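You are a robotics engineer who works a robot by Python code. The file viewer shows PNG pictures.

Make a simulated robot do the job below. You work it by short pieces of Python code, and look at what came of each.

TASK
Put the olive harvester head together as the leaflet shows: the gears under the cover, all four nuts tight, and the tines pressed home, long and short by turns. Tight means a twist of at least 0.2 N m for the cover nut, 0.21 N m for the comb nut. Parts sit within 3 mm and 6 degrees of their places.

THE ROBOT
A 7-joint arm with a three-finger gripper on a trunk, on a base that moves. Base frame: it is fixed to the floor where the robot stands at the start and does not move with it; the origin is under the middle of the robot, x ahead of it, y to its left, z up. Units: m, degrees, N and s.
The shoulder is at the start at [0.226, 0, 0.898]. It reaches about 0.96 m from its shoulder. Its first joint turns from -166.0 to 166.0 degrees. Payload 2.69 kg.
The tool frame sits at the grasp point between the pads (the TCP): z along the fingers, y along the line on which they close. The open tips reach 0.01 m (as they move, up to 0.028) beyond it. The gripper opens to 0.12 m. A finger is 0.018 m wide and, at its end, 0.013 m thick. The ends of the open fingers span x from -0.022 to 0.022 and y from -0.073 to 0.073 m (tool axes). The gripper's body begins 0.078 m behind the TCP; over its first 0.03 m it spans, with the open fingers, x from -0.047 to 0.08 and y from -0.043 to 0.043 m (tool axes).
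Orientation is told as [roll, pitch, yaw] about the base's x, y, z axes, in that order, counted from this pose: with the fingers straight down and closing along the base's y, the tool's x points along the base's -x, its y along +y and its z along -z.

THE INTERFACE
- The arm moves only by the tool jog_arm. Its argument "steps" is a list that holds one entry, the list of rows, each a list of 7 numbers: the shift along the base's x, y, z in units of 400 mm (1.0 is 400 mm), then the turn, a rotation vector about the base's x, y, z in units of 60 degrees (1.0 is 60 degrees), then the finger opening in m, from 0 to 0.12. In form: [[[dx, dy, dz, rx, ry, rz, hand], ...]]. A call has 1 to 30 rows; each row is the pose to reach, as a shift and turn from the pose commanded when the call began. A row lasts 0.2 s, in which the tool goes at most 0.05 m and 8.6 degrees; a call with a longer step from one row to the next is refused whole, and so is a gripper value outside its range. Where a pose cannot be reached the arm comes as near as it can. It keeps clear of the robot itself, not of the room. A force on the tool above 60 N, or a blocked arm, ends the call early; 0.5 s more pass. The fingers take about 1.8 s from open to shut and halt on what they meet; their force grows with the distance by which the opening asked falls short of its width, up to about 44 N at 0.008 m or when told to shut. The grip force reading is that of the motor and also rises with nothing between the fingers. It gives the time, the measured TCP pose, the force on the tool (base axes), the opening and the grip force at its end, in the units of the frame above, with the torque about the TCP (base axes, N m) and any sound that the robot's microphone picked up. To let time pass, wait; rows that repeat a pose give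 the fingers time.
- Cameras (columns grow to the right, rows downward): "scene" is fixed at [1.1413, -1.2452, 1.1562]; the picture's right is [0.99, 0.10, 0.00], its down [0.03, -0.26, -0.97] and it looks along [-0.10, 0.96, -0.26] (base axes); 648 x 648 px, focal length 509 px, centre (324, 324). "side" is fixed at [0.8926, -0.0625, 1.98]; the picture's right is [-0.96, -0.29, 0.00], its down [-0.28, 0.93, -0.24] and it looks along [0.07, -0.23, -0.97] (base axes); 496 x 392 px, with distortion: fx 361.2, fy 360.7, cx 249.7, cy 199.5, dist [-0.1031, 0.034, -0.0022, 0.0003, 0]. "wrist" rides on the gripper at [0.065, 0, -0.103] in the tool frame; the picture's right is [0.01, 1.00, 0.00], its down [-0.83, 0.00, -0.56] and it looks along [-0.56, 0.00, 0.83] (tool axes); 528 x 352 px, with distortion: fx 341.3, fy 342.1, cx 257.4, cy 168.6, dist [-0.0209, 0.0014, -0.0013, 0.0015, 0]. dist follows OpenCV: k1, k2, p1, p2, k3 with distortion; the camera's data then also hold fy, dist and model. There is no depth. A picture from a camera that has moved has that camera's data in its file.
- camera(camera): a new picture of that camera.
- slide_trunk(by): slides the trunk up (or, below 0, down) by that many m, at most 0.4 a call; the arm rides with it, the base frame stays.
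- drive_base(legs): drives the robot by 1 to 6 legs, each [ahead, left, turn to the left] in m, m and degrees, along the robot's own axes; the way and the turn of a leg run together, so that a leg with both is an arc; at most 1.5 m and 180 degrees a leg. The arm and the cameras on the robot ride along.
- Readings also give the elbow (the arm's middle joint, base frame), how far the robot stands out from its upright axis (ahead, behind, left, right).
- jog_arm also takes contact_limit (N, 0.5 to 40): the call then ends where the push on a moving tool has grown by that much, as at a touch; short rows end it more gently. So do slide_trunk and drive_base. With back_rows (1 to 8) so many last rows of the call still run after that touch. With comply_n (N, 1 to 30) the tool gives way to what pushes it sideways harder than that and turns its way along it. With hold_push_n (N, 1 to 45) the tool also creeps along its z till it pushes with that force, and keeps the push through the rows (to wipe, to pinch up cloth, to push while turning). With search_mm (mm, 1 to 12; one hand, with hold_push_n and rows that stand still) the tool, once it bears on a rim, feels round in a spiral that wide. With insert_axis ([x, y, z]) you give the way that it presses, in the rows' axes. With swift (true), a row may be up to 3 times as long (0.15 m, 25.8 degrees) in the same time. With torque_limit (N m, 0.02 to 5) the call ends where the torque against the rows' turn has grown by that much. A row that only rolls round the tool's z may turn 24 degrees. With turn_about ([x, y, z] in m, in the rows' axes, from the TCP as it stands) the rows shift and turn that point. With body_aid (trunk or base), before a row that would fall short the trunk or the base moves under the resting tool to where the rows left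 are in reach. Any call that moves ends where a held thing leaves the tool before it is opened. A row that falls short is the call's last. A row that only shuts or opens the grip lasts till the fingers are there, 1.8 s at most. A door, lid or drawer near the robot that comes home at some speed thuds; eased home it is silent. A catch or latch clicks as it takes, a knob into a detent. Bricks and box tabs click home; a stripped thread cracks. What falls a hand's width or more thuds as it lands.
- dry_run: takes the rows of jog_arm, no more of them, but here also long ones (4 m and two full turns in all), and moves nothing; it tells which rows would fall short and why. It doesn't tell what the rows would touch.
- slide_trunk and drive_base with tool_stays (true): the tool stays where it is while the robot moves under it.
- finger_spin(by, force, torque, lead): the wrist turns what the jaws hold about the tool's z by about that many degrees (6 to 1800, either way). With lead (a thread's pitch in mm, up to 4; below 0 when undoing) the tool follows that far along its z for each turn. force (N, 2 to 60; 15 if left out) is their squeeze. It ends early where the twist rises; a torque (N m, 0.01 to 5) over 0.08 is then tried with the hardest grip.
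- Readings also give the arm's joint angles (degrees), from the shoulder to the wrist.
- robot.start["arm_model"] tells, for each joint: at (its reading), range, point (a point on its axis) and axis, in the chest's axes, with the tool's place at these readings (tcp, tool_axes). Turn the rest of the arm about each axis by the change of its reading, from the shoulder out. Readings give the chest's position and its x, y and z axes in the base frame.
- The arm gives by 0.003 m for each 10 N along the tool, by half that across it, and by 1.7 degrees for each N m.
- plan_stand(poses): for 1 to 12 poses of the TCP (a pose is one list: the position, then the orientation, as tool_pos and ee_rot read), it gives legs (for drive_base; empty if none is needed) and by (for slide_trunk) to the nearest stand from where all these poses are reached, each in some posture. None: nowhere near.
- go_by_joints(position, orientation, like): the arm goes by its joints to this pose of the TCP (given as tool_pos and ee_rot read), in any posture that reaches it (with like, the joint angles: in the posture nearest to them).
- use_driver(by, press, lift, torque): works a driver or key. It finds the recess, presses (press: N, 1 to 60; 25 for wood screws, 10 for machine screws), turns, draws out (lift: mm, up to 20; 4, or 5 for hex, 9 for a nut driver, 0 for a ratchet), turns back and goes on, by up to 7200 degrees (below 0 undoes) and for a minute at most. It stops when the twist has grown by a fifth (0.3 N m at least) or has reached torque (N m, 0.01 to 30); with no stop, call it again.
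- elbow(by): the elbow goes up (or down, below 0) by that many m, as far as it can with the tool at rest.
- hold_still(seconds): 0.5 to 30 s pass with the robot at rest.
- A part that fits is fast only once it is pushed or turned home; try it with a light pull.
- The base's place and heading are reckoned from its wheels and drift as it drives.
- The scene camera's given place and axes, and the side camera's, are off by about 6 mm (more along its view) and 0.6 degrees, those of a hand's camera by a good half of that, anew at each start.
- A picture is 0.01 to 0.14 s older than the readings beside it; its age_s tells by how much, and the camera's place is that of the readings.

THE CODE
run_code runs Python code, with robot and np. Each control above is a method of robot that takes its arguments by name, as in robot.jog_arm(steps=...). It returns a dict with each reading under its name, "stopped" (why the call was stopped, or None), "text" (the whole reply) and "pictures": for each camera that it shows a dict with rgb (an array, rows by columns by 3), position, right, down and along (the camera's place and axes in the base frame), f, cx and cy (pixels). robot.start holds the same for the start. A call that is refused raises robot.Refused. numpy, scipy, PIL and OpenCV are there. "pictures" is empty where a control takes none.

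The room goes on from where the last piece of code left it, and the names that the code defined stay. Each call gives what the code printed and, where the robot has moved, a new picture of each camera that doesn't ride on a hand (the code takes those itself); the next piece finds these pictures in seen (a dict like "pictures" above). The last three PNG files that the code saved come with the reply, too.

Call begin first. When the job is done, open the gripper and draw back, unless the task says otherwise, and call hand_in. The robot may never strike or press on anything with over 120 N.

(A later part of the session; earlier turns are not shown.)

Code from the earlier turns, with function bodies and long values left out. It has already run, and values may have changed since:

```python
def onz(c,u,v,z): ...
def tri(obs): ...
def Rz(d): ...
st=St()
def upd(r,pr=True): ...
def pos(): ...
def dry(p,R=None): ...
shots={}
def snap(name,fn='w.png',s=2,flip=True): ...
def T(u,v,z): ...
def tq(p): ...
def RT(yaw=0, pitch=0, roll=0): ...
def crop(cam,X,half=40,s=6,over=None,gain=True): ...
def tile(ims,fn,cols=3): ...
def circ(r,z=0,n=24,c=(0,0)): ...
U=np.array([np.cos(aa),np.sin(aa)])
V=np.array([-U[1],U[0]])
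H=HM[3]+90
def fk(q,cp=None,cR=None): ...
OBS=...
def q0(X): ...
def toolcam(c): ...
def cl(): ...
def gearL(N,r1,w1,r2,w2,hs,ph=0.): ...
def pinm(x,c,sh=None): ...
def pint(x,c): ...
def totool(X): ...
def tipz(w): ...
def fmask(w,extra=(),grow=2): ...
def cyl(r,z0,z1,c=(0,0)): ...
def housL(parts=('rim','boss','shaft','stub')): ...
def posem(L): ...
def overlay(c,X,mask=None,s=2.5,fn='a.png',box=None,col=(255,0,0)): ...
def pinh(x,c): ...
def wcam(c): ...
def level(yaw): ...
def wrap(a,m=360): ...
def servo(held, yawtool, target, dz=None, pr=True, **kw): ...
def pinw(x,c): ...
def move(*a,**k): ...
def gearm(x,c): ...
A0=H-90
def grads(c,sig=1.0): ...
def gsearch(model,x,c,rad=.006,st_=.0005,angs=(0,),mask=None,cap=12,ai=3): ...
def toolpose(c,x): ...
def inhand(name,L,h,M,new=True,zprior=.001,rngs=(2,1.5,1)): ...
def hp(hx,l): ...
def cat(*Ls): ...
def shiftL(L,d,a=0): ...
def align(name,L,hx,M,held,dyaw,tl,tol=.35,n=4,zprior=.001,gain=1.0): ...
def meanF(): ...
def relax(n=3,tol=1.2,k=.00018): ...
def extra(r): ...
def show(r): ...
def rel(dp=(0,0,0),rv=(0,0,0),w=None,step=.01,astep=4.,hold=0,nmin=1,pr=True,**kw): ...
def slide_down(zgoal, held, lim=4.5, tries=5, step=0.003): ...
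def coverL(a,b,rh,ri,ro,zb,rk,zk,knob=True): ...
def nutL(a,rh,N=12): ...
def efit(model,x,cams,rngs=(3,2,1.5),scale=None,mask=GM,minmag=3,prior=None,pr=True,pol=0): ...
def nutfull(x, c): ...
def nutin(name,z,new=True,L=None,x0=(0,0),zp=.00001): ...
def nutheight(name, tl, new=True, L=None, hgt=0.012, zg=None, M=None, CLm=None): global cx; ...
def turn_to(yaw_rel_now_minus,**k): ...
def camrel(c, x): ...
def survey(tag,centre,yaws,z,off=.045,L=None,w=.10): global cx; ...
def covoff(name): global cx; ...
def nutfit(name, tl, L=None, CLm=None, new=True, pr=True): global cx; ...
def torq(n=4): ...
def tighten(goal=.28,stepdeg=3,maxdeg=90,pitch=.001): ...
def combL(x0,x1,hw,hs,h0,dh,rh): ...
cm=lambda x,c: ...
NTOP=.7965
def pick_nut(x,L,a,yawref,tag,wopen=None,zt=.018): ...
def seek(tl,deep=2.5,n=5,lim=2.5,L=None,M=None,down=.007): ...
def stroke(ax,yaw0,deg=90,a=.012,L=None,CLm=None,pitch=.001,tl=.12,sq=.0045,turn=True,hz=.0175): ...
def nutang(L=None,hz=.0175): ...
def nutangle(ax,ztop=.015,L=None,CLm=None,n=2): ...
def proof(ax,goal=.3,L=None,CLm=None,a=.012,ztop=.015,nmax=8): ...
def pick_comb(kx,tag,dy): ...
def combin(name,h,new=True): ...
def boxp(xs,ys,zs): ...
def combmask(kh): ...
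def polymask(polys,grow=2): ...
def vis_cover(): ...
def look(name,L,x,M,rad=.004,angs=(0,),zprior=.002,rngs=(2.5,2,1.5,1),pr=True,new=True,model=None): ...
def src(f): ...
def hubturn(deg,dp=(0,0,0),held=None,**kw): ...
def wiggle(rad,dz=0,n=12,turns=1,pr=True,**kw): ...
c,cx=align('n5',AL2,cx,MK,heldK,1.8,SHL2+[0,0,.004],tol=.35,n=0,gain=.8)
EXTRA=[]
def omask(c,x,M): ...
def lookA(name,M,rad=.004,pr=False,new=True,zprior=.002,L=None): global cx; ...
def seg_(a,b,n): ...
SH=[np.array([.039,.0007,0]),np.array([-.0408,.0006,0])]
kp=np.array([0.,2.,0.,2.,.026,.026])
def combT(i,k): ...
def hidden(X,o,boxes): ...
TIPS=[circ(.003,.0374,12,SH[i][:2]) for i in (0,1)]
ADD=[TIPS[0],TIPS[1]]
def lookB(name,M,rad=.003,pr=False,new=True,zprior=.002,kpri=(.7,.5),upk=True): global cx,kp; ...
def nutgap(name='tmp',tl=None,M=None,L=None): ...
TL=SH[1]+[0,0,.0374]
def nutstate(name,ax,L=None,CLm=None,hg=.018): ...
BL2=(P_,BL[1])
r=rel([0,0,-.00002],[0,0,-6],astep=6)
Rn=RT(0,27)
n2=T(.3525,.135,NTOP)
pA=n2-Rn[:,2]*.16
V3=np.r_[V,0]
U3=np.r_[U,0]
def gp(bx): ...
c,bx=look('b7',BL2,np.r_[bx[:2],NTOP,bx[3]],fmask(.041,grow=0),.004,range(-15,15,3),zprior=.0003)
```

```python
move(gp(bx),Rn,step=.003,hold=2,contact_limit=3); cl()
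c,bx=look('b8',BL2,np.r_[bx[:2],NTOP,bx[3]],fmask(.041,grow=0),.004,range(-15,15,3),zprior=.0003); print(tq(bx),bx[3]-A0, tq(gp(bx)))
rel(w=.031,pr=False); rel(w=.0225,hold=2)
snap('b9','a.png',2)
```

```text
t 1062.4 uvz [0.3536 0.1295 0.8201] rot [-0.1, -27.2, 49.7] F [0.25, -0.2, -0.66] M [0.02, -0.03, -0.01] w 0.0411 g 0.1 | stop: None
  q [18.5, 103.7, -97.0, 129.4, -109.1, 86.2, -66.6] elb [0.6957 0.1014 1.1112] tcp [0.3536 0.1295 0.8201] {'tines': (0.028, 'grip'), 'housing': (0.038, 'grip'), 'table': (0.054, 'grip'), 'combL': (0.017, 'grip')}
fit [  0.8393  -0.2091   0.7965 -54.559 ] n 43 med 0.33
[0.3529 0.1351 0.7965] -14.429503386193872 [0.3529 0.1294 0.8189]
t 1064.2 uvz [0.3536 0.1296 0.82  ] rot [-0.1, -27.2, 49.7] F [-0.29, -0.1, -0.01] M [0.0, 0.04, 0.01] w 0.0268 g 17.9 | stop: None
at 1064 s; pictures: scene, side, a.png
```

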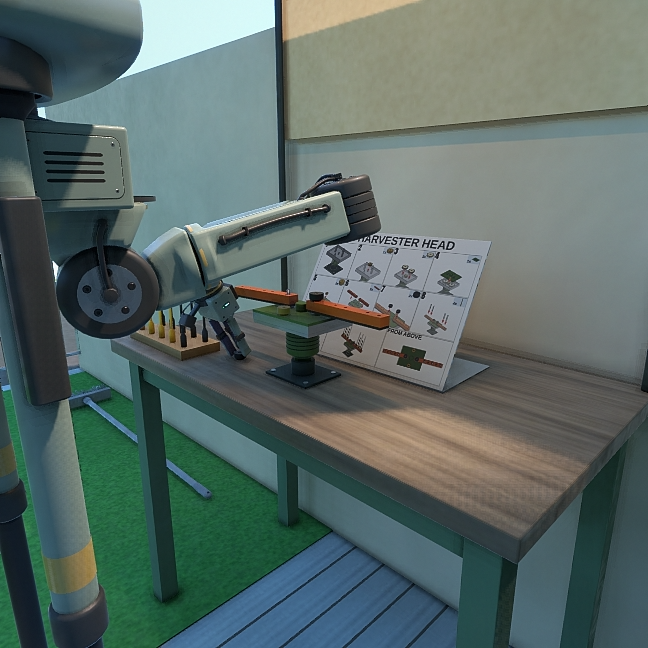

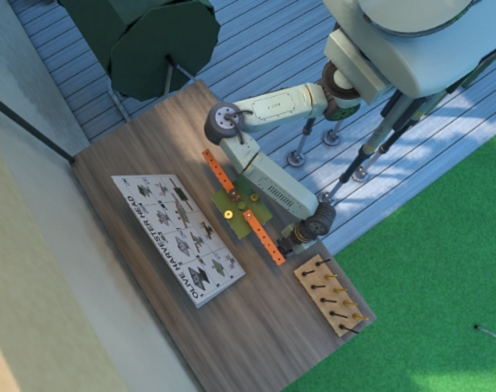

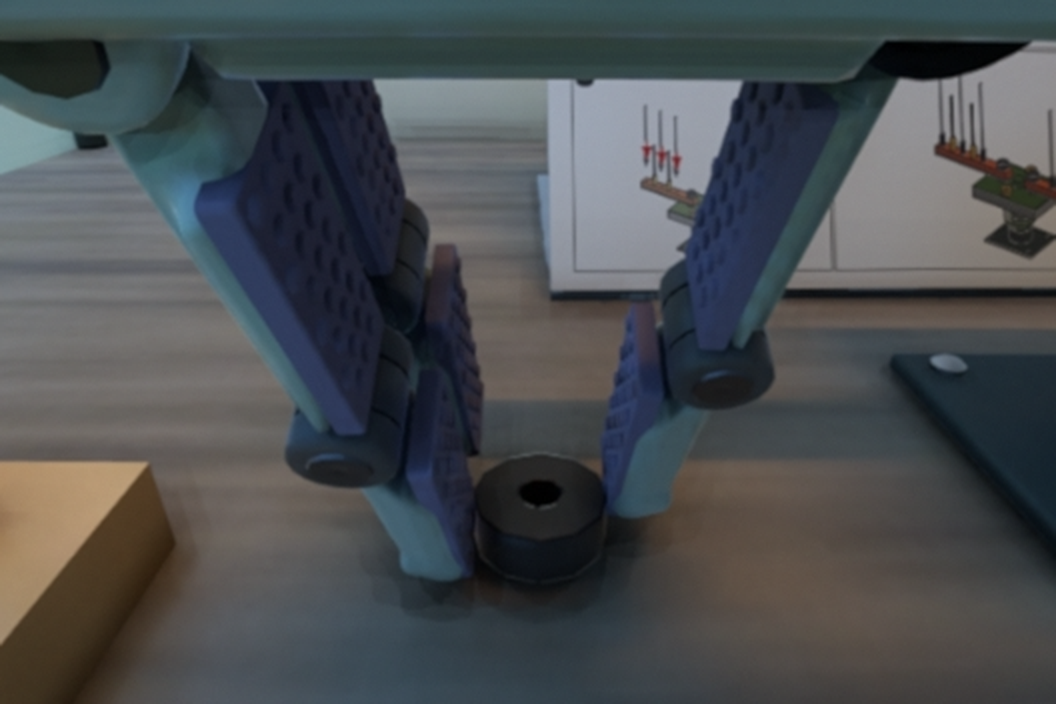

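```python
z0=pos()[2]; d=-V3*.055+U3*.008
print(dry(pos()+d+[0,0,.002]))
rel([0,0,.0025],step=.002,pr=False)
rel(d,step=.006,contact_limit=4,hold=1); cl()
rel([0,0,z0-pos()[2]-.0005],step=.001,contact_limit=2,hold=1)
snap('b9',None); rel(w=.041,hold=1)
rel([0,0,.03],step=.008,hold=1)
bx=np.r_[bx[:2]+d[:2],NTOP,bx[3]]
c,bx=look('b10',BL2,bx,fmask(.041,grow=0),.006,range(-15,15,3),zprior=.0003); print(tq(bx),bx[3]-A0)
overlay(c,posem(BL2)(bx,c)[0],None,2,'a.png')
```

```text
every row is in reach
t 1067.4 uvz [0.3611 0.0759 0.8198] rot [-0.1, -27.1, 49.5] F [-0.4, -0.1, 0.5] M [-0.02, 0.0, -0.01] w 0.0268 g 17.4 | stop: None
  q [16.8, 103.9, -95.7, 137.1, -108.0, 90.0, -58.0] elb [0.6826 0.1063 1.1112] tcp [0.3611 0.0759 0.8198] {'tines': (0.041, 'grip'), 'housing': (0.054, 'grip'), 'table': (0.056, 'grip')}
t 1068.0 uvz [0.3612 0.0756 0.8197] rot [-0.2, -27.2, 49.7] F [-0.1, 0.6, -0.5] M [-0.04, 0.01, 0.01] w 0.0268 g 17.4 | stop: None
t 1068.8 uvz [0.3611 0.0757 0.8197] rot [-0.1, -27.3, 49.6] F [0.22, -0.14, -0.07] M [-0.01, 0.0, 0.01] w 0.0413 g 0.2 | stop: None
t 1070.0 uvz [0.362  0.0741 0.8504] rot [0.0, -27.1, 49.8] F [0.1, 0.9, 0.4] M [-0.02, -0.02, -0.01] w 0.0413 g 0.1 | stop: None
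fit [  0.8104  -0.2574   0.7964 -57.3851] n 43 med 0.33
[0.362  0.0796 0.7964] -17.25564231081089
at 1070 s; pictures: scene, side, a.png
```

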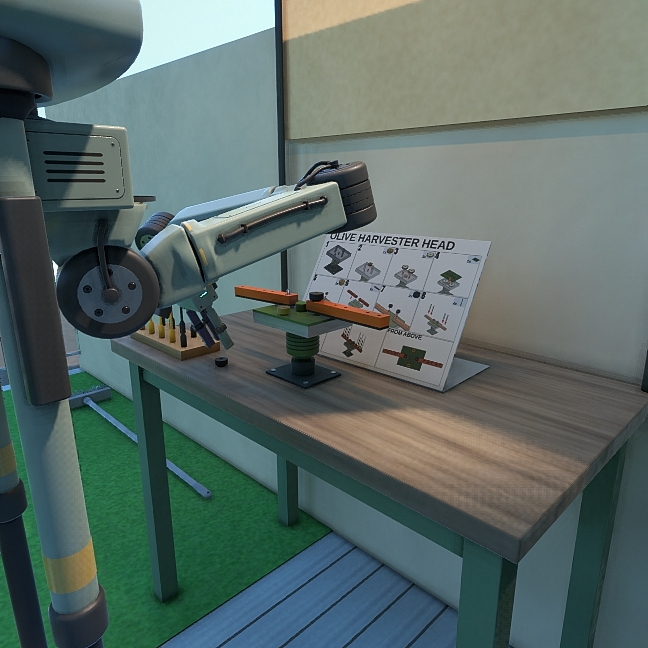

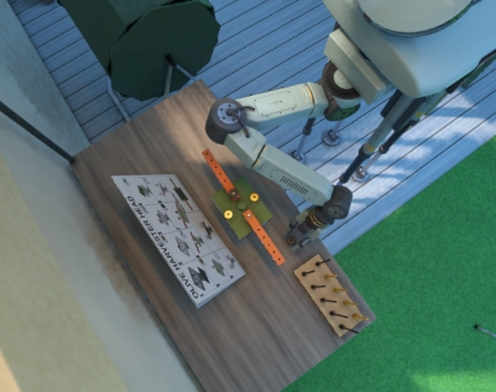

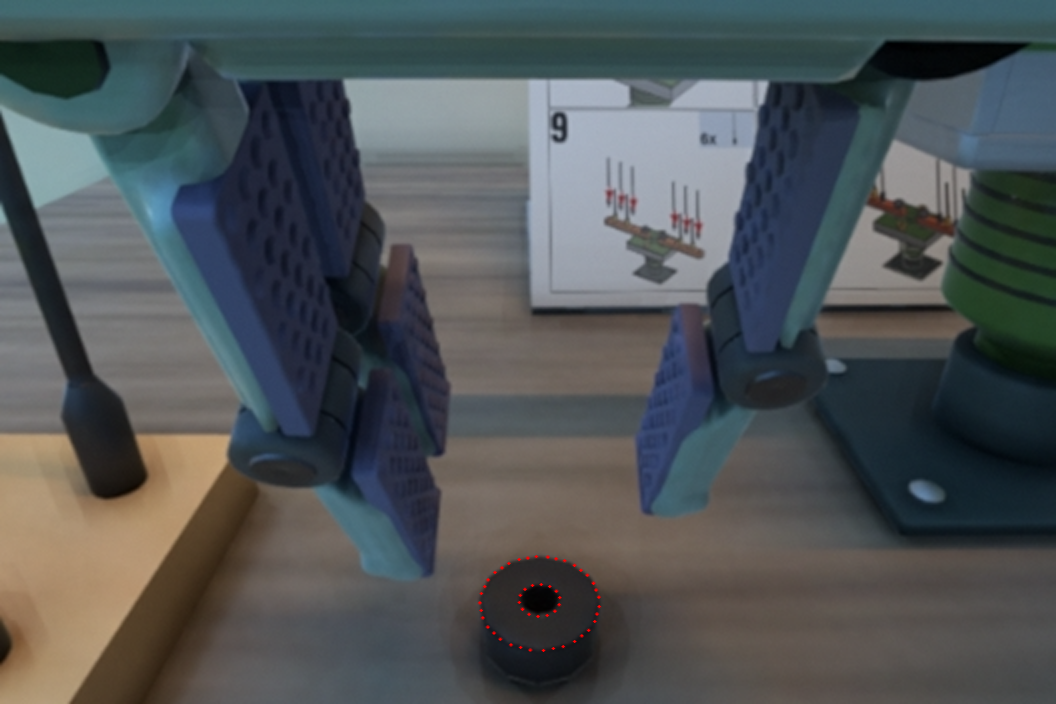

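```python
move(np.r_[bx[:2],.86],RT(8,0),step=.008,astep=3,hold=1,contact_limit=4); cl()
nh,im=pick_nut(bx,BL2,.013,H+8,'b11',wopen=.041); cl()
tc=toolcam(shots['b11c'])
tile([crop(tc,nh[:3],55,6),crop(tc,nh[:3],55,6,over=nh[:3]+BL2[0]@Rz(nh[3]).T)],'a.png',2)
```

```text
t 1072.5 uvz [0.3611 0.0801 0.8617] rot [-0.1, -0.3, 57.7] F [0.4, 0.1, -0.4] M [0.01, -0.01, -0.03] w 0.0413 g 0.1 | stop: None
  q [22.8, 98.8, -84.5, 121.5, -79.8, 90.2, -88.8] elb [0.7228 0.1008 1.0892] tcp [0.3611 0.0801 0.8617] {'tines': (0.037, 'grip'), 'housing': (0.033, 'grip'), 'combL': (0.02, 'grip')}
  [-0.0014  0.0011  0.0332  3.8026]
t 1076.0 uvz [0.362  0.0812 0.8148] rot [0.0, 0.4, 59.0] F [0.1, -0.2, -0.1] M [-0.02, 0.01, 0.0] w 0.0413 g 0.1 | stop: None
  [ 0.0011  0.0001  0.0183 -7.2172]
  [ 0.001  -0.0003  0.0184 -4.4339]
  [-0.001   0.0003  0.0195 -5.1163]
t 1079.4 uvz [0.3629 0.0812 0.8159] rot [0.0, 0.4, 59.0] F [0.08, -0.23, -0.11] M [-0.01, -0.03, -0.03] w 0.0256 g 37.4 | stop: None
fit [-0.0009  0.0003  0.0194  0.0033] n 42 med 0.21
  q [23.1, 97.8, -85.8, 121.5, -80.9, 89.4, -90.5] elb [0.724  0.0996 1.0833] tcp [0.3639 0.0819 0.8487] {'tines': (0.039, 'grip'), 'housing': (0.038, 'grip'), 'combL': (0.013, 'grip')}
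at 1081 s; pictures: scene, side, a.png
```

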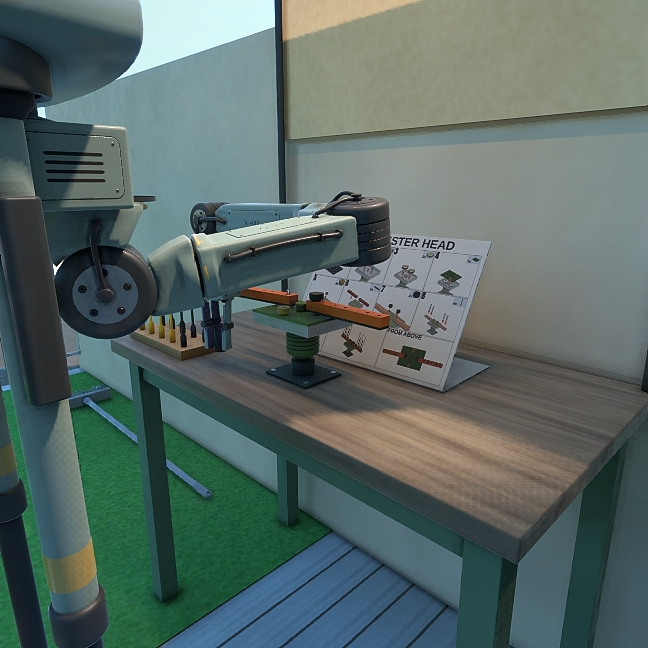

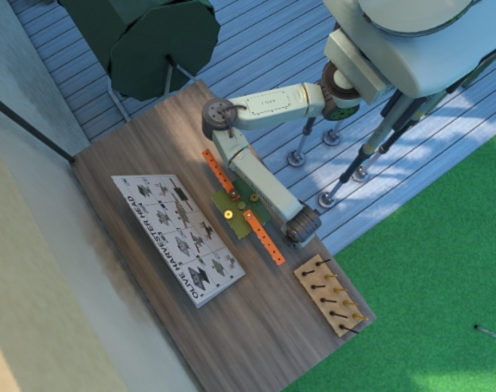

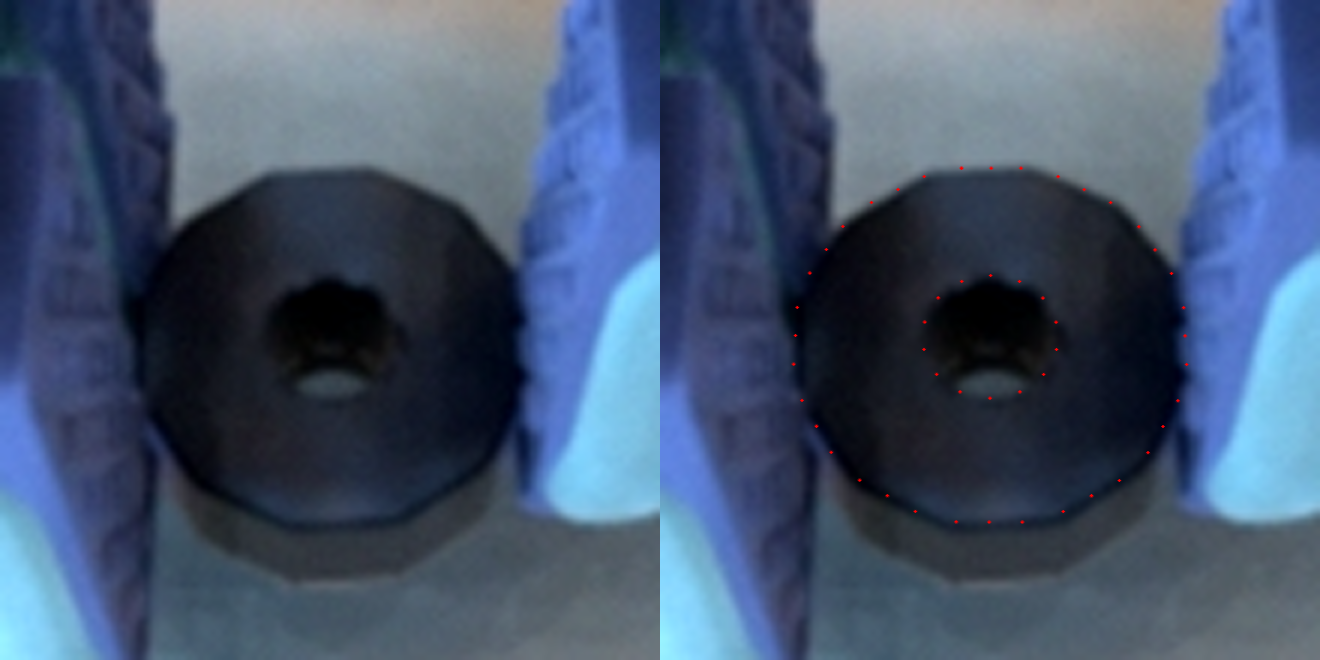

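```python
heldn=np.array([nh[0],nh[1],nh[2]+.015]); MN=fmask(.026,[cyl(.015,.017,.036)])
move(T(.366,.075,1.01),None,step=.015,contact_limit=5); 
tip=hp(cx,TL)
move(np.r_[tip[:2],1.01],RT(0),step=.015,astep=4,hold=2); cl()
e=nutgap('l1',TL)
servo(heldn,H,hp(cx,TL)+[0,0,.003],step=.004,hold=2,contact_limit=3)
e=nutgap('l2',TL)
if np.linalg.norm(e[:2])>.4: rel(np.r_[e[:2]/1000*.8,0],hold=1,pr=False)
e=seek(TL,deep=1.5,n=5,down=.007)
c=snap('l3','a.png',2)
```

```text
t 1087.5 uvz [0.3656 0.0755 1.0112] rot [0.0, 0.4, 59.0] F [-0.7, -0.1, 0.3] M [0.03, 0.01, -0.03] w 0.0256 g 37.2 | stop: None
t 1090.2 uvz [0.4832 0.1652 1.012 ] rot [-0.1, 0.0, 49.7] F [0.26, 0.09, -0.11] M [0.01, -0.02, -0.01] w 0.0256 g 37.3 | stop: None
  q [39.4, 106.6, -68.8, 108.6, -66.9, 103.9, -104.9] elb [0.8093 0.0472 1.1468] tcp [0.4832 0.1652 1.012 ] {}
  tip - nut bottom (u,v,z) [  1.95   0.16 -25.55] yaw -0.2 k [-0.8 -0.3  0.3  1.5]
  shift mm (u,v,z) [  2.02   0.16 -22.55] turn [0.06 0.08 0.17]
t 1091.9 uvz [0.4845 0.1647 0.9878] rot [-0.1, 0.0, 49.7] F [0.13, 0.01, 0.23] M [0.0, 0.0, 0.02] w 0.0256 g 37.1 | stop: None
  tip - nut bottom (u,v,z) [ 0.25 -0.72 -2.01] yaw -0.2 k [-0.5 -0.4  0.3  1.3]
  tip - nut bottom (u,v,z) [ 0.01 -0.52 -2.03] yaw -0.2 k [-0.6 -0.3  0.1  1.4]
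  tip - nut bottom (u,v,z) [-0.14  0.08 -1.98] yaw -0.2 k [-0.5 -0.3  0.   1.4]
t 1094.3 uvz [0.4846 0.1643 0.9837] rot [-0.2, -0.1, 49.7] F [0.9, -0.4, 0.5] M [0.0, 0.0, 0.0] w 0.0256 g 37.4 | stop: stopped in row 4: the force on the tool changed by as much as was aske
  tip - nut bottom (u,v,z) [0.22 0.4  0.79] yaw -0.2 k [-0.4 -0.4  0.1  1.5]
  tip - nut bottom (u,v,z) [-0.1   0.65  0.63] yaw -0.2 k [-0.3 -0.4  0.2  1.4]
t 1096.4 uvz [0.4847 0.1642 0.9817] rot [0.0, -0.2, 49.8] F [-0.1, 0.9, 0.1] M [0.04, 0.01, 0.0] w 0.0256 g 37.3 | stop: stopped in row 6: the force on the tool changed by as much as was aske
  tip - nut bottom (u,v,z) [-0.38  0.64  2.86] yaw -0.1 k [-0.3 -0.4  0.3  1.3]
at 1096 s; pictures: scene, side, a.png
```

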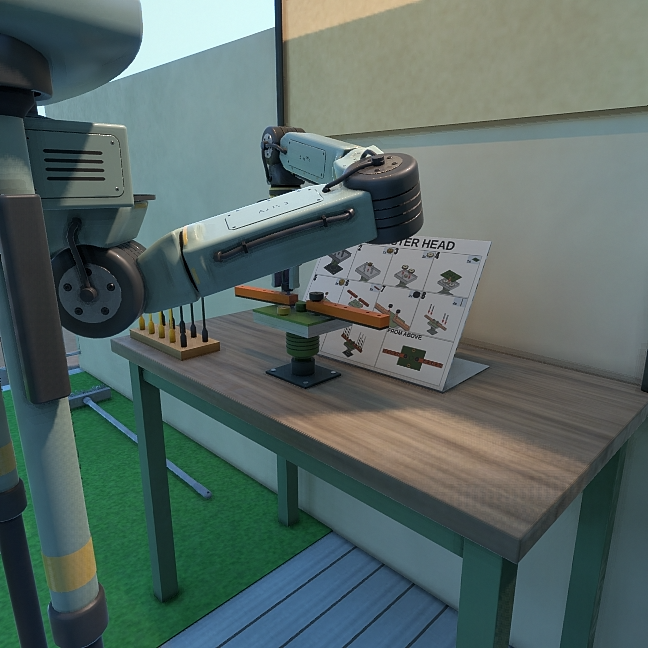

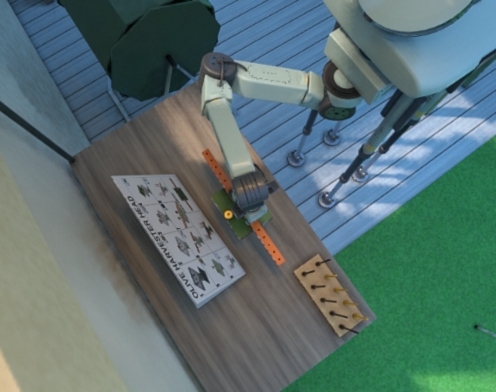

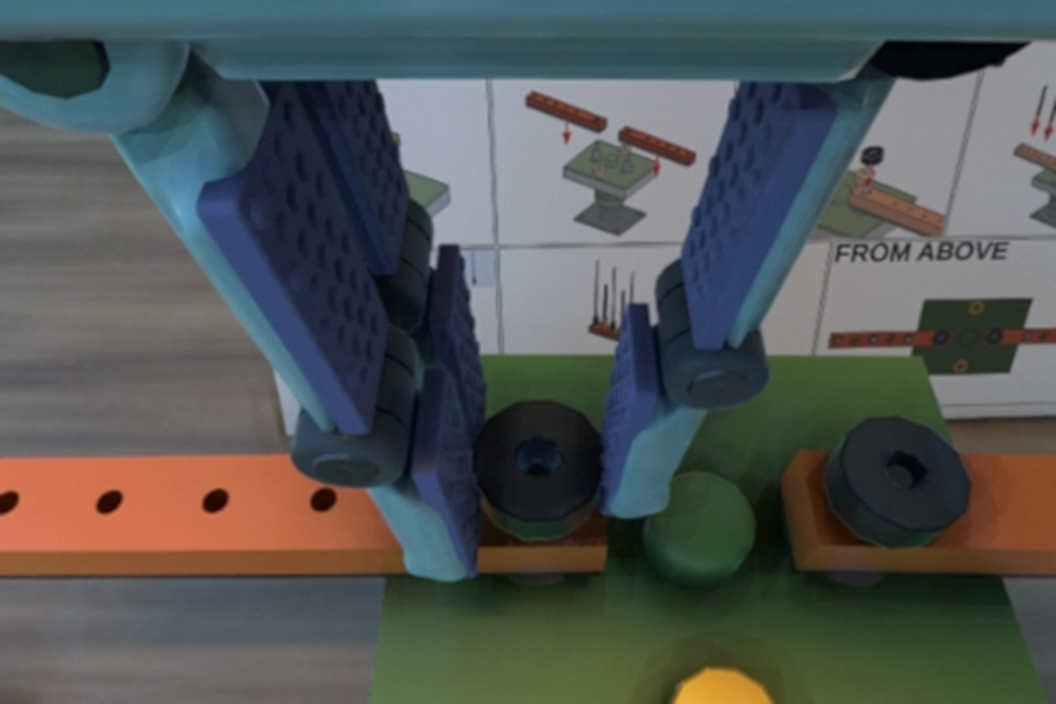

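```python
for k in range(3):
    r=rel([0,0,-.005],step=.001,contact_limit=3); e=nutgap('l3',TL); F=meanF(); print(F)
    if e[2]>4.8 or F[2]>2: break
    relax()
print(nutin('l3',heldn[2]-.015,new=False,L=BL2)[0])
```

```text
t 1097.7 uvz [0.4853 0.1661 0.9797] rot [0.0, -0.3, 49.8] F [0.4, 2.9, 0.6] M [0.05, -0.03, 0.02] w 0.0256 g 37.0 | stop: stopped in row 4: the force on the tool changed by as much as was aske
  tip - nut bottom (u,v,z) [ 0.05 -0.33  5.7 ] yaw -0.1 k [-0.2 -0.4  0.2  1.2]
[1.88 3.2  0.26]
fit [-0.0004  0.0003  0.0194 -4.8738] n 45 med 0.32
[-0.0004  0.0002  0.0194 -4.8738]
at 1098 s; pictures: scene, side
```

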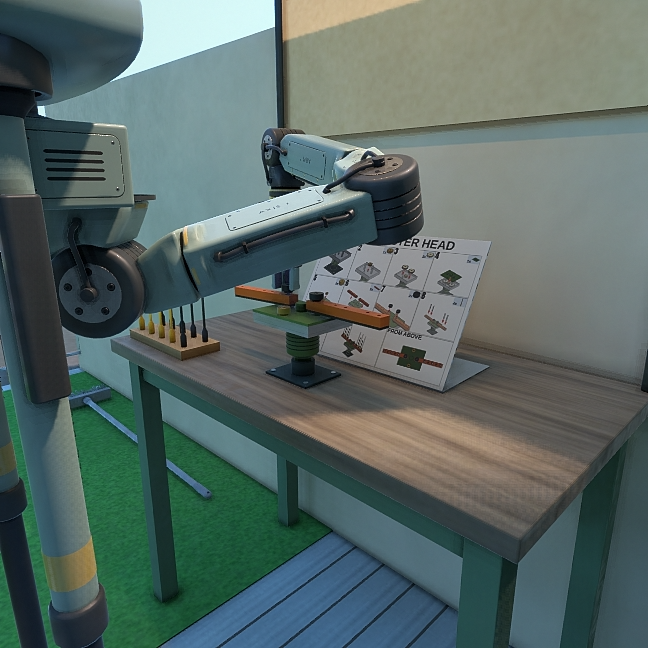

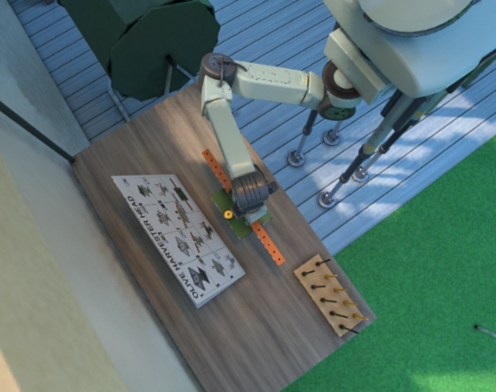

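```python
relax()
r=rel([0,0,-.0018],step=.001)
for k in range(2):
    r=hubturn(-90,[0,0,-.0004],held=np.array([-.0005,.0003,0]),astep=7,torque_limit=.12)
    e=nutgap('l4',TL); F=relax()
    if r['stopped']: break
F=meanF(); r=rel([0,0,.0003*F[2]+.0022],step=.001,contact_limit=12); e=nutgap('l4',TL); print(meanF())
```

```text
F [ 0.53  0.01 -0.12]
t 1101.8 uvz [0.4854 0.1662 0.9797] rot [0.3, -0.3, 49.8] F [-1.3, -0.7, 1.9] M [0.12, 0.1, -0.04] w 0.0256 g 36.9 | stop: None
t 1104.8 uvz [0.4841 0.167  0.9792] rot [0.1, -0.1, -40.1] F [0.6, 0.4, 2.2] M [0.01, 0.06, 0.04] w 0.0256 g 36.3 | stop: None
  tip - nut bottom (u,v,z) [-0.48  0.07  5.85] yaw -90.0 k [-1.  -0.3  0.2  1.2]
  F [-0.17 -1.51  3.05]
t 1110.7 uvz [0.4839 0.1681 0.9796] rot [0.1, -0.4, -130.3] F [-2.7, -0.3, -0.1] M [0.17, 0.27, 0.03] w 0.0256 g 36.5 | stop: None
  tip - nut bottom (u,v,z) [0.27 0.5  6.58] yaw -180.2 k [-0.7 -0.3 -0.1  1.3]
  F [-1.02 -0.06  2.96]
t 1114.8 uvz [0.4838 0.168  0.9796] rot [0.2, -0.3, -130.2] F [-0.5, 2.5, -4.6] M [0.23, 0.18, -0.05] w 0.0252 g 36.0 | stop: None
  tip - nut bottom (u,v,z) [0.18 0.44 6.4 ] yaw -180.1 k [-0.7 -0.3 -0.1  1.2]
[-0.73  2.71 -4.83]
at 1116 s; pictures: scene, side
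```

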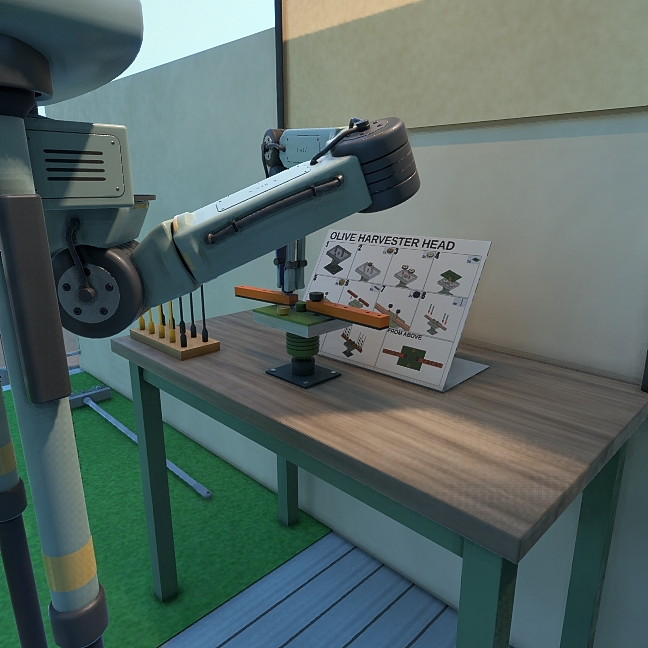

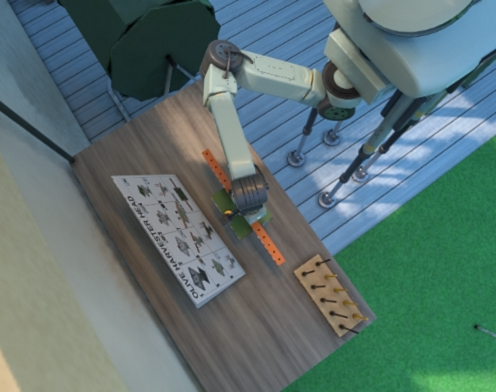

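```python
rel([0,0,-.0016],pr=False)
ADD[1]=(TIPS[1][0][:0],TIPS[1][1][:0])
ims=[]; tot=180
for k in range(13):
    r,did=stroke(SH[1],0,120,a=.013,pitch=.00125,hz=.017); tot+=did; ims.append(st.nim); print('   k',kp[:4].round(1))
    if r['stopped'] or abs(kp[2])>3: break
print(tot,kp); tile(ims[-4:],'a.png',4)
```

```text
top 45.6 miss 0.0 | off [-0.1 -0.2  0.6] tn 1 | turned 120 F [0.6, -0.6, -2.8] M [0.03, -0.02, -0.02] g 16.0 None
   k [-0.4 -0.3  0.1  1.4]
top 45.2 miss 0.1 | off [-0.5 -0.6  1.5] tn -1 | turned 120 F [-3.3, 3.3, 0.6] M [0.04, 0.05, 0.0] g 16.5 None
   k [-0.3 -0.3  0.1  1.4]
top 44.8 miss 0.0 | off [-0.6  0.6  1.1] tn 5 | turned 120 F [-4.0, -0.9, -0.5] M [-0.01, 0.24, 0.03] g 16.6 None
   k [-0.2 -0.3  0.2  1.3]
top 44.3 miss 0.1 | off [-0.4  0.6  1.2] tn 1 | turned 120 F [-0.4, 6.0, -0.2] M [0.14, -0.02, 0.01] g 14.9 None
   k [-0.2 -0.3  0.2  1.4]
top 44.0 miss 0.3 | off [-0.4  0.7  0.4] tn -5 | turned 120 F [-2.6, 5.1, -0.3] M [0.13, 0.01, -0.01] g 16.2 None
   k [-0.1 -0.3  0.2  1.2]
top 44.2 miss 0.4 | off [-0.2 -0.8 -0.8] tn -1 | turned 120 F [-4.7, 1.5, 0.7] M [0.04, 0.28, 0.03] g 16.6 None
   k [-0.1 -0.3  0.2  1.2]
top 43.1 miss 0.2 | off [ 0.3 -0.5  0.4] tn -3 | turned 120 F [-0.9, -0.3, -2.6] M [0.05, 0.0, -0.01] g 16.1 None
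   k [ 0.  -0.3  0.3  1.2]
top 43.8 miss 0.2 | off [ 0.5 -0.1 -0.7] tn -5 | turned 120 F [-4.2, -2.0, 0.9] M [0.02, -0.04, 0.02] g 16.4 None
   k [-0.  -0.3  0.1  1.2]
top 43.7 miss 0.3 | off [ 0.3 -0.2 -1.5] tn -3 | turned 120 F [-2.8, -1.4, -0.5] M [0.04, -0.03, 0.04] g 15.4 None
   k [-0.  -0.3  0.1  1.1]
top 42.3 miss 0.1 | off [ 0.1 -0.7  0.2] tn -3 | turned 120 F [0.4, 0.0, 3.9] M [0.04, -0.02, 0.03] g 17.2 None
   k [-0.2 -0.2  0.3  0.9]
top 42.2 miss 0.0 | off [-0.4 -0.  -1.2] tn -4 | turned 60 F [-0.5, -0.2, 0.4] M [-0.04, 0.07, -0.12] g 16.6 stopped in row 8: the torque grew by the amount asked; the c
   k [-0.2 -0.2 -0.1  0.3]
1441.0999999999997 [-0.2042 -0.1985 -0.1208  0.3125  0.026   0.026 ]
at 1204 s; pictures: scene, side, a.png
```

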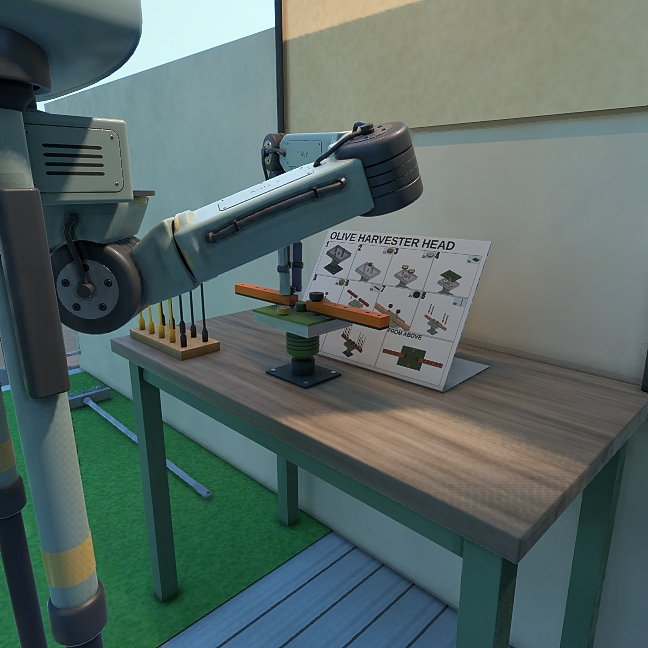

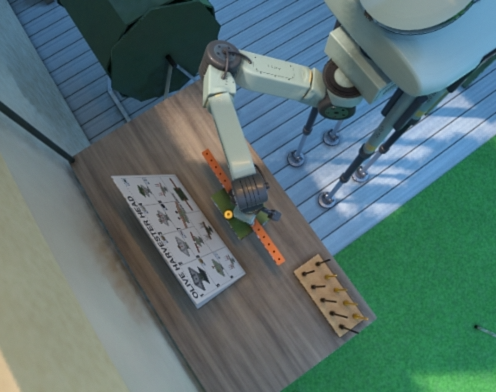

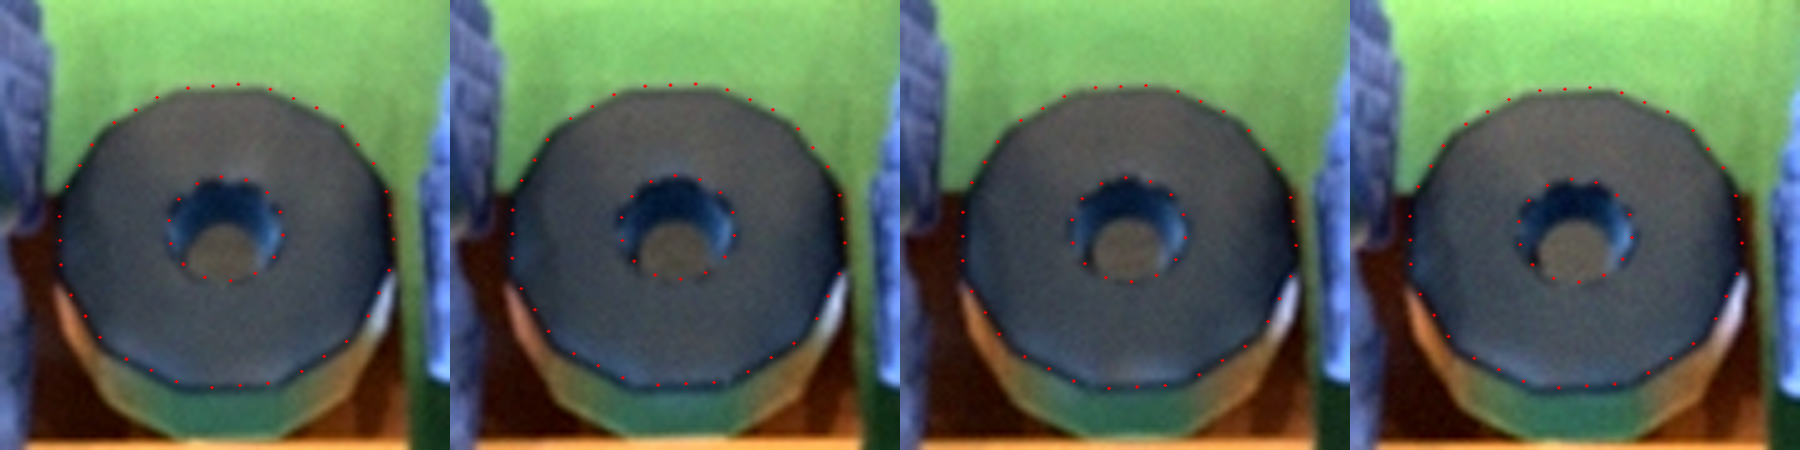

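```python
print(stroke(SH[1],0,120,a=.013,hz=.0165,turn=False),kp)
rel(w=.016,hold=1); MN=fmask(.026,[cyl(.015,.014,.033)]); last=0
for i in range(14):
    r=rel([0,0,-.00002],[0,0,-6],astep=6,pr=False); mz=r['moment'][2]
    lookB('t',MN,kpri=(2,.5))
    print(i,'yaw',round(r['ee_rot'][2]-H,1),'Mz',mz,'F',r['contact_force'],'k',kp[:4].round(1),'w',r['width'])
    if (mz+last)/2>.305 or mz>.35 or abs(kp[2])>3.5: break
    last=mz
snap('t','a.png',2)
rel(w=.034,hold=1); print(nutstate('z',SH[1],hg=.016),kp); print(r['text'][-420:])
```

```text
(array([-0.001 ,  0.0005,  0.018 ]), np.float64(-2.852741151092294), np.float64(0.04147943191689396)) [-0.3436 -0.1259 -0.3664  0.0581  0.026   0.026 ]
t 1209.5 uvz [0.4856 0.1661 0.9732] rot [0.3, 0.0, 49.9] F [-0.73, 0.84, -0.01] M [0.01, 0.05, 0.04] w 0.0258 g 41.2 | stop: None
0 yaw -6.2 Mz 0.16 F [0.8, 2.1, 0.9] k [-0.2 -0.1 -0.3  0.1] w 0.0257
1 yaw -12.0 Mz 0.18 F [0.2, 1.0, 0.8] k [-0.6 -0.1 -0.6 -0. ] w 0.0257
2 yaw -17.7 Mz 0.23 F [-4.0, -0.2, 0.2] k [-0.7 -0.2 -0.4  0.1] w 0.0251
3 yaw -23.9 Mz 0.18 F [1.2, 2.0, -0.1] k [-0.8 -0.2 -0.3 -0.1] w 0.0251
4 yaw -29.8 Mz 0.22 F [2.1, 1.4, -0.3] k [-0.7 -0.2 -0.2 -0.3] w 0.0251
5 yaw -35.5 Mz 0.26 F [0.0, -0.8, 1.0] k [-0.9 -0.2 -0.2 -0.3] w 0.0251
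6 yaw -42.0 Mz 0.26 F [0.4, 0.8, 0.0] k [-0.9 -0.1 -0.2 -0.4] w 0.0251
7 yaw -47.9 Mz 0.29 F [0.3, 2.7, 0.6] k [-1.  -0.1 -0.4 -0.5] w 0.0251
8 yaw -53.9 Mz 0.32 F [-0.4, 3.7, 3.5] k [-1.  -0.1 -0.7 -0.6] w 0.0251
9 yaw -59.8 Mz 0.3 F [-1.6, 3.0, 2.8] k [-1.4 -0.1 -0.7 -0.6] w 0.0251
t 1216.8 uvz [0.4848 0.165  0.9749] rot [0.3, 0.2, -10.0] F [-0.02, 0.12, 0.21] M [0.0, 0.02, 0.0] w 0.034 g 0.0 | stop: None
(array([-0.0002,  0.0005,  0.0198]), np.float64(-8.65166636211254), np.float64(0.04105325153009287), np.float64(1.617029910449922e-05)) [-1.4577 -0.0541 -0.6226 -0.6973  0.026   0.026 ]
 37.7
joint angles: [42.9, 110.7, -76.8, 112.4, -65.9, 93.4, -47.6]
elbow: [1.1265, -0.5897, 1.1711]
joints allow a turn about the tool's z of: [220.0, -130.0]
trunk travel left (down, up): [-0.614, -0.001]
robot x, y, heading: [0.6573, -0.8388, 49.9]
stands out: [0.681, 0.306, 0.306, 0.306]
chest position: [0.7349, -0.7417, 1.0358]
chest axes: [[0.646, 0.7634, 0.0001], [-0.7634, 0.646, -0.0002], [-0.0003, 0.0, 1.0]]
at 1217 s; pictures: scene, side, a.png
```

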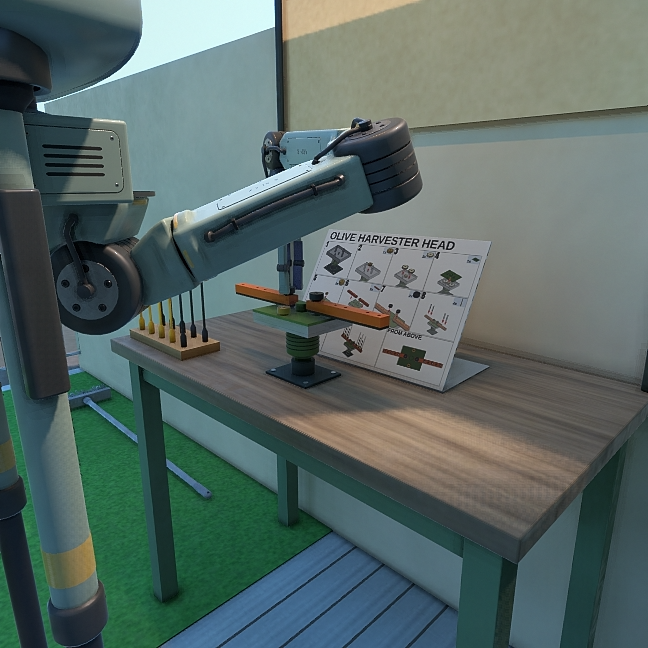

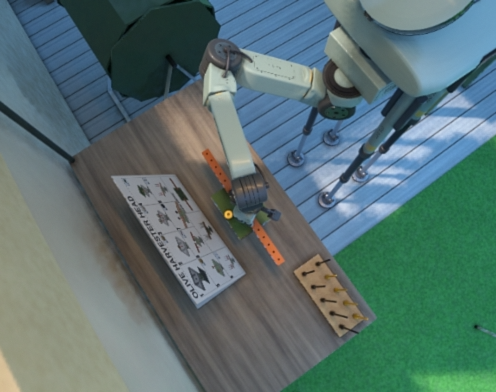

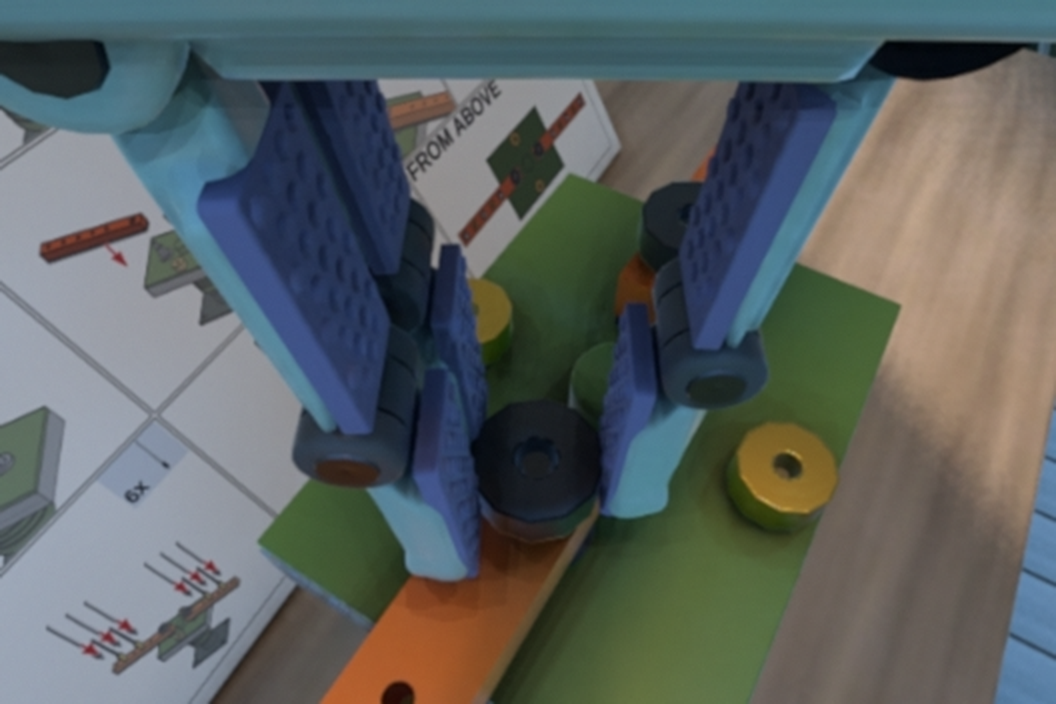

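```python
def snug(i,goal=.34,n=6):
    t,tn,hh=stroke(SH[i],0,120,a=.013,hz=.016,turn=False); y0=st.r['ee_rot'][2]; a0=y0-tn
    rel(w=.016,hold=1,pr=False); log=[meanM()]
    for k in range(n):
        r=rel([0,0,-.00002],[0,0,-5],astep=6,pr=False); log.append(r['moment'][2])
        if log[-1]>=goal: break
    rel(w=.034,hold=1,pr=False); t,tn2,hh2,_=nutstate('z',SH[i],hg=.016)
    print('nut',i,'Mz',log,'tool turned',round(wrap(y0-st.r['ee_rot'][2]),1),'nut turned',round(wrap(a0-(st.r['ee_rot'][2]-tn2),30),1),'top',round(hh*1000,1),round(hh2*1000,1),'k',kp[:4].round(1))
def meanM(): return round(float(np.mean([rel(pr=False)['moment'][2] for _ in range(3)])),3)
snug(1)
rel([0,0,.03],step=.01,pr=False)
ADD[1]=circ(.0135,.041,24,SH[1][:2]); EXTRA.append(boxp((-.053,-.029),(-.011,.012),(.0265,.040)))
h=np.array([0,.0003,.016])
servo(h,H,hp(cx,SH[0]+[0,0,.041+.03]),step=.012,astep=6,hold=1,pr=False); lookB('t',fmask(.034))
r=servo(h,H,hp(cx,SH[0]+[0,0,.041]),step=.005,contact_limit=3,hold=1)
snug(0)
rel([0,0,.04],step=.01,pr=False); cl()
```

```text
nut 1 Mz [-0.027, 0.26, 0.24, 0.3, 0.34] tool turned 19.7 nut turned 13.2 top 41.5 42.1 k [-0.6 -0.2 -1.3  0. ]
  shift mm (u,v,z) [ -0.89   1.82 -30.95] turn [-0.21 -0.09  0.07]
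t 1229.9 uvz [0.5651 0.167  0.9713] rot [0.1, 0.0, 49.7] F [0.4, -0.1, -0.2] M [0.03, 0.0, -0.04] w 0.0339 g 0.0 | stop: None
nut 0 Mz [-0.067, 0.35] tool turned 5.3 nut turned 1.4 top 41.7 41.9 k [-1.1 -0.1 -1.  -0. ]
  q [53.0, 107.4, -68.8, 112.0, -65.3, 102.0, -111.4] elb [ 0.8673 -0.0098  1.1533] tcp [0.5656 0.1679 1.0101] {}
at 1237 s; pictures: scene, side
```

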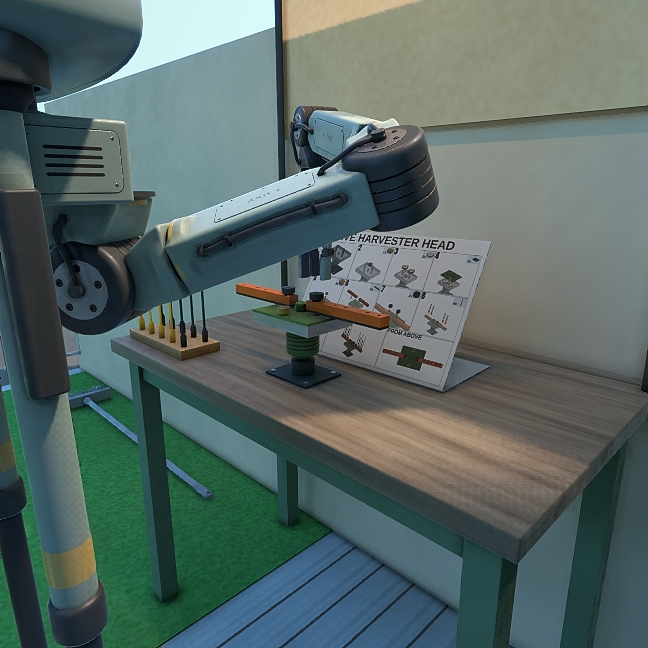

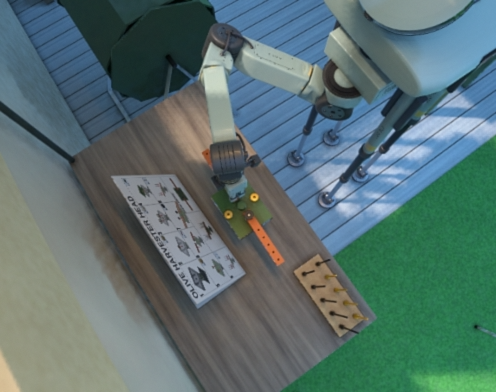

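```python
print('start',tq([0,0,0]), 'base',tq(np.r_[st.r['robot x, y, heading'][:2],0]))
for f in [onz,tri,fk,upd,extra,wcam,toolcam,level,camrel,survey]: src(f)
sc=seen['side']; print({k:v for k,v in sc.items() if k!='rgb'})
print(robot.start['arm_model'])
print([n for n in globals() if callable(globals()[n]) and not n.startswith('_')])
```

```text
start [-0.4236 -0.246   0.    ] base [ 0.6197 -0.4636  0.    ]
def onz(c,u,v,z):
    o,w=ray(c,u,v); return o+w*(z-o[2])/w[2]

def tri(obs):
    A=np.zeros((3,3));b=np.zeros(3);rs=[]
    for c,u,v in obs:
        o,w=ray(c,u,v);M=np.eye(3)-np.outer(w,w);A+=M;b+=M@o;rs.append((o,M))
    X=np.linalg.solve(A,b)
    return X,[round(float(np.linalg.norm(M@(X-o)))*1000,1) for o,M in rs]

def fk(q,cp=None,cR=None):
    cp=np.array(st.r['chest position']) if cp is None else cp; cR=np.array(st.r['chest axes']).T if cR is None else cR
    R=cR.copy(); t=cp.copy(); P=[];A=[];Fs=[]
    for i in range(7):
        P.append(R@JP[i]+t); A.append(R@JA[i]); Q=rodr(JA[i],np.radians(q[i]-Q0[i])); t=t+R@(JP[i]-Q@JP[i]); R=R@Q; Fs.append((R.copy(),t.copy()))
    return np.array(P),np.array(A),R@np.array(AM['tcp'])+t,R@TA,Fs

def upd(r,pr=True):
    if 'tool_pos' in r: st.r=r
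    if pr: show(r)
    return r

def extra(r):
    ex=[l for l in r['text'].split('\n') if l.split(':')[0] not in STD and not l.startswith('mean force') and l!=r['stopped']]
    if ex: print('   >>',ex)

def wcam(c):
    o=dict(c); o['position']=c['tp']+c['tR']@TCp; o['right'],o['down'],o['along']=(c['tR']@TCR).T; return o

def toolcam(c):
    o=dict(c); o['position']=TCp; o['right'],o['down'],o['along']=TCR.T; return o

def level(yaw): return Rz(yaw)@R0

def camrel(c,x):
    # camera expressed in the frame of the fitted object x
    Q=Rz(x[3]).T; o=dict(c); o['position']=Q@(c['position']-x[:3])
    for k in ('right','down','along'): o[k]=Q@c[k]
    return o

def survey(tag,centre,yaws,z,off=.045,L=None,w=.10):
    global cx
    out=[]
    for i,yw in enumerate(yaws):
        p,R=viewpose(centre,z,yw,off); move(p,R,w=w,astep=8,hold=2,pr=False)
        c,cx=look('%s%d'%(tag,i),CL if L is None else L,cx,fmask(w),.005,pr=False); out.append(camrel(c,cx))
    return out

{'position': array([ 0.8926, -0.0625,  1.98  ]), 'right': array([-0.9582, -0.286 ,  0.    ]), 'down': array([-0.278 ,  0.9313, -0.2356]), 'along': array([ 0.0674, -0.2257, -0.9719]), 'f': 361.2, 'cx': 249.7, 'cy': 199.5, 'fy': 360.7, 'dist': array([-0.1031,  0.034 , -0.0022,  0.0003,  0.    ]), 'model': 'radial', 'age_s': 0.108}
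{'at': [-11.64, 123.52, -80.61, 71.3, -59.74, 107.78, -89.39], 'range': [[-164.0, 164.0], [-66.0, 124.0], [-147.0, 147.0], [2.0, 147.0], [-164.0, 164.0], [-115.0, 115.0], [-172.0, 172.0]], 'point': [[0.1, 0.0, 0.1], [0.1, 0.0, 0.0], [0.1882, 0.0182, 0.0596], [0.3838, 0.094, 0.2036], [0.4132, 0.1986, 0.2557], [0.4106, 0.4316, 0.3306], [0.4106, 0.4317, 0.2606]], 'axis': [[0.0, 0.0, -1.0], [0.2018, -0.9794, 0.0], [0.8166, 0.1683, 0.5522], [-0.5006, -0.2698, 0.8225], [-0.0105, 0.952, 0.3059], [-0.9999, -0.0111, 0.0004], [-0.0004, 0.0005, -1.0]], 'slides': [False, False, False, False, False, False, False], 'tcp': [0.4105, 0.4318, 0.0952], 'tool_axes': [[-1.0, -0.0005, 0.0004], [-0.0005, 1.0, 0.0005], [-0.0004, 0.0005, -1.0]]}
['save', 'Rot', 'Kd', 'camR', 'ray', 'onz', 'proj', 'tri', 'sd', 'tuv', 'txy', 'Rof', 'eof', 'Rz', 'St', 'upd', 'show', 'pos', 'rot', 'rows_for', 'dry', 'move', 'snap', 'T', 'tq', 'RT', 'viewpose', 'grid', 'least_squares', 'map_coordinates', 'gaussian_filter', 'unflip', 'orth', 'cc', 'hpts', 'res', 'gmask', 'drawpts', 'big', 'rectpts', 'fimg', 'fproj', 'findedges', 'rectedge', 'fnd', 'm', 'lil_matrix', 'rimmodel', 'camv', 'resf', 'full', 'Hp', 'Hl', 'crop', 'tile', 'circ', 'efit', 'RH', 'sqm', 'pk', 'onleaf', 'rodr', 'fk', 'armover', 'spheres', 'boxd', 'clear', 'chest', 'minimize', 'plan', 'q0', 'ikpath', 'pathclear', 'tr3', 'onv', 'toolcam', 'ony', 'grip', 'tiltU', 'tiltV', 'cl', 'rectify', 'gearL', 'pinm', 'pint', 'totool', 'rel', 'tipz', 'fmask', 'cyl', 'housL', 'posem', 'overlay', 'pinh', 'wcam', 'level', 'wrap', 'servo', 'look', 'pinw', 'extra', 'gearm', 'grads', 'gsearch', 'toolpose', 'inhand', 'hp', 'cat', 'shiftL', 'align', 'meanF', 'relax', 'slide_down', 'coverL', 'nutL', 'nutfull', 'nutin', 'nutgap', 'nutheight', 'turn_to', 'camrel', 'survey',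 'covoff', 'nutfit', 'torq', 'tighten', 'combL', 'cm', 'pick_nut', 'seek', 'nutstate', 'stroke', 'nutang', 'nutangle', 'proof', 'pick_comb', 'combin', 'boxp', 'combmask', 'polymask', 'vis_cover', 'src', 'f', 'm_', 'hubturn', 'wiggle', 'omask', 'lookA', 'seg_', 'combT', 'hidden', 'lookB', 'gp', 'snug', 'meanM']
at 1237 s; pictures: none, as the robot has not moved
```

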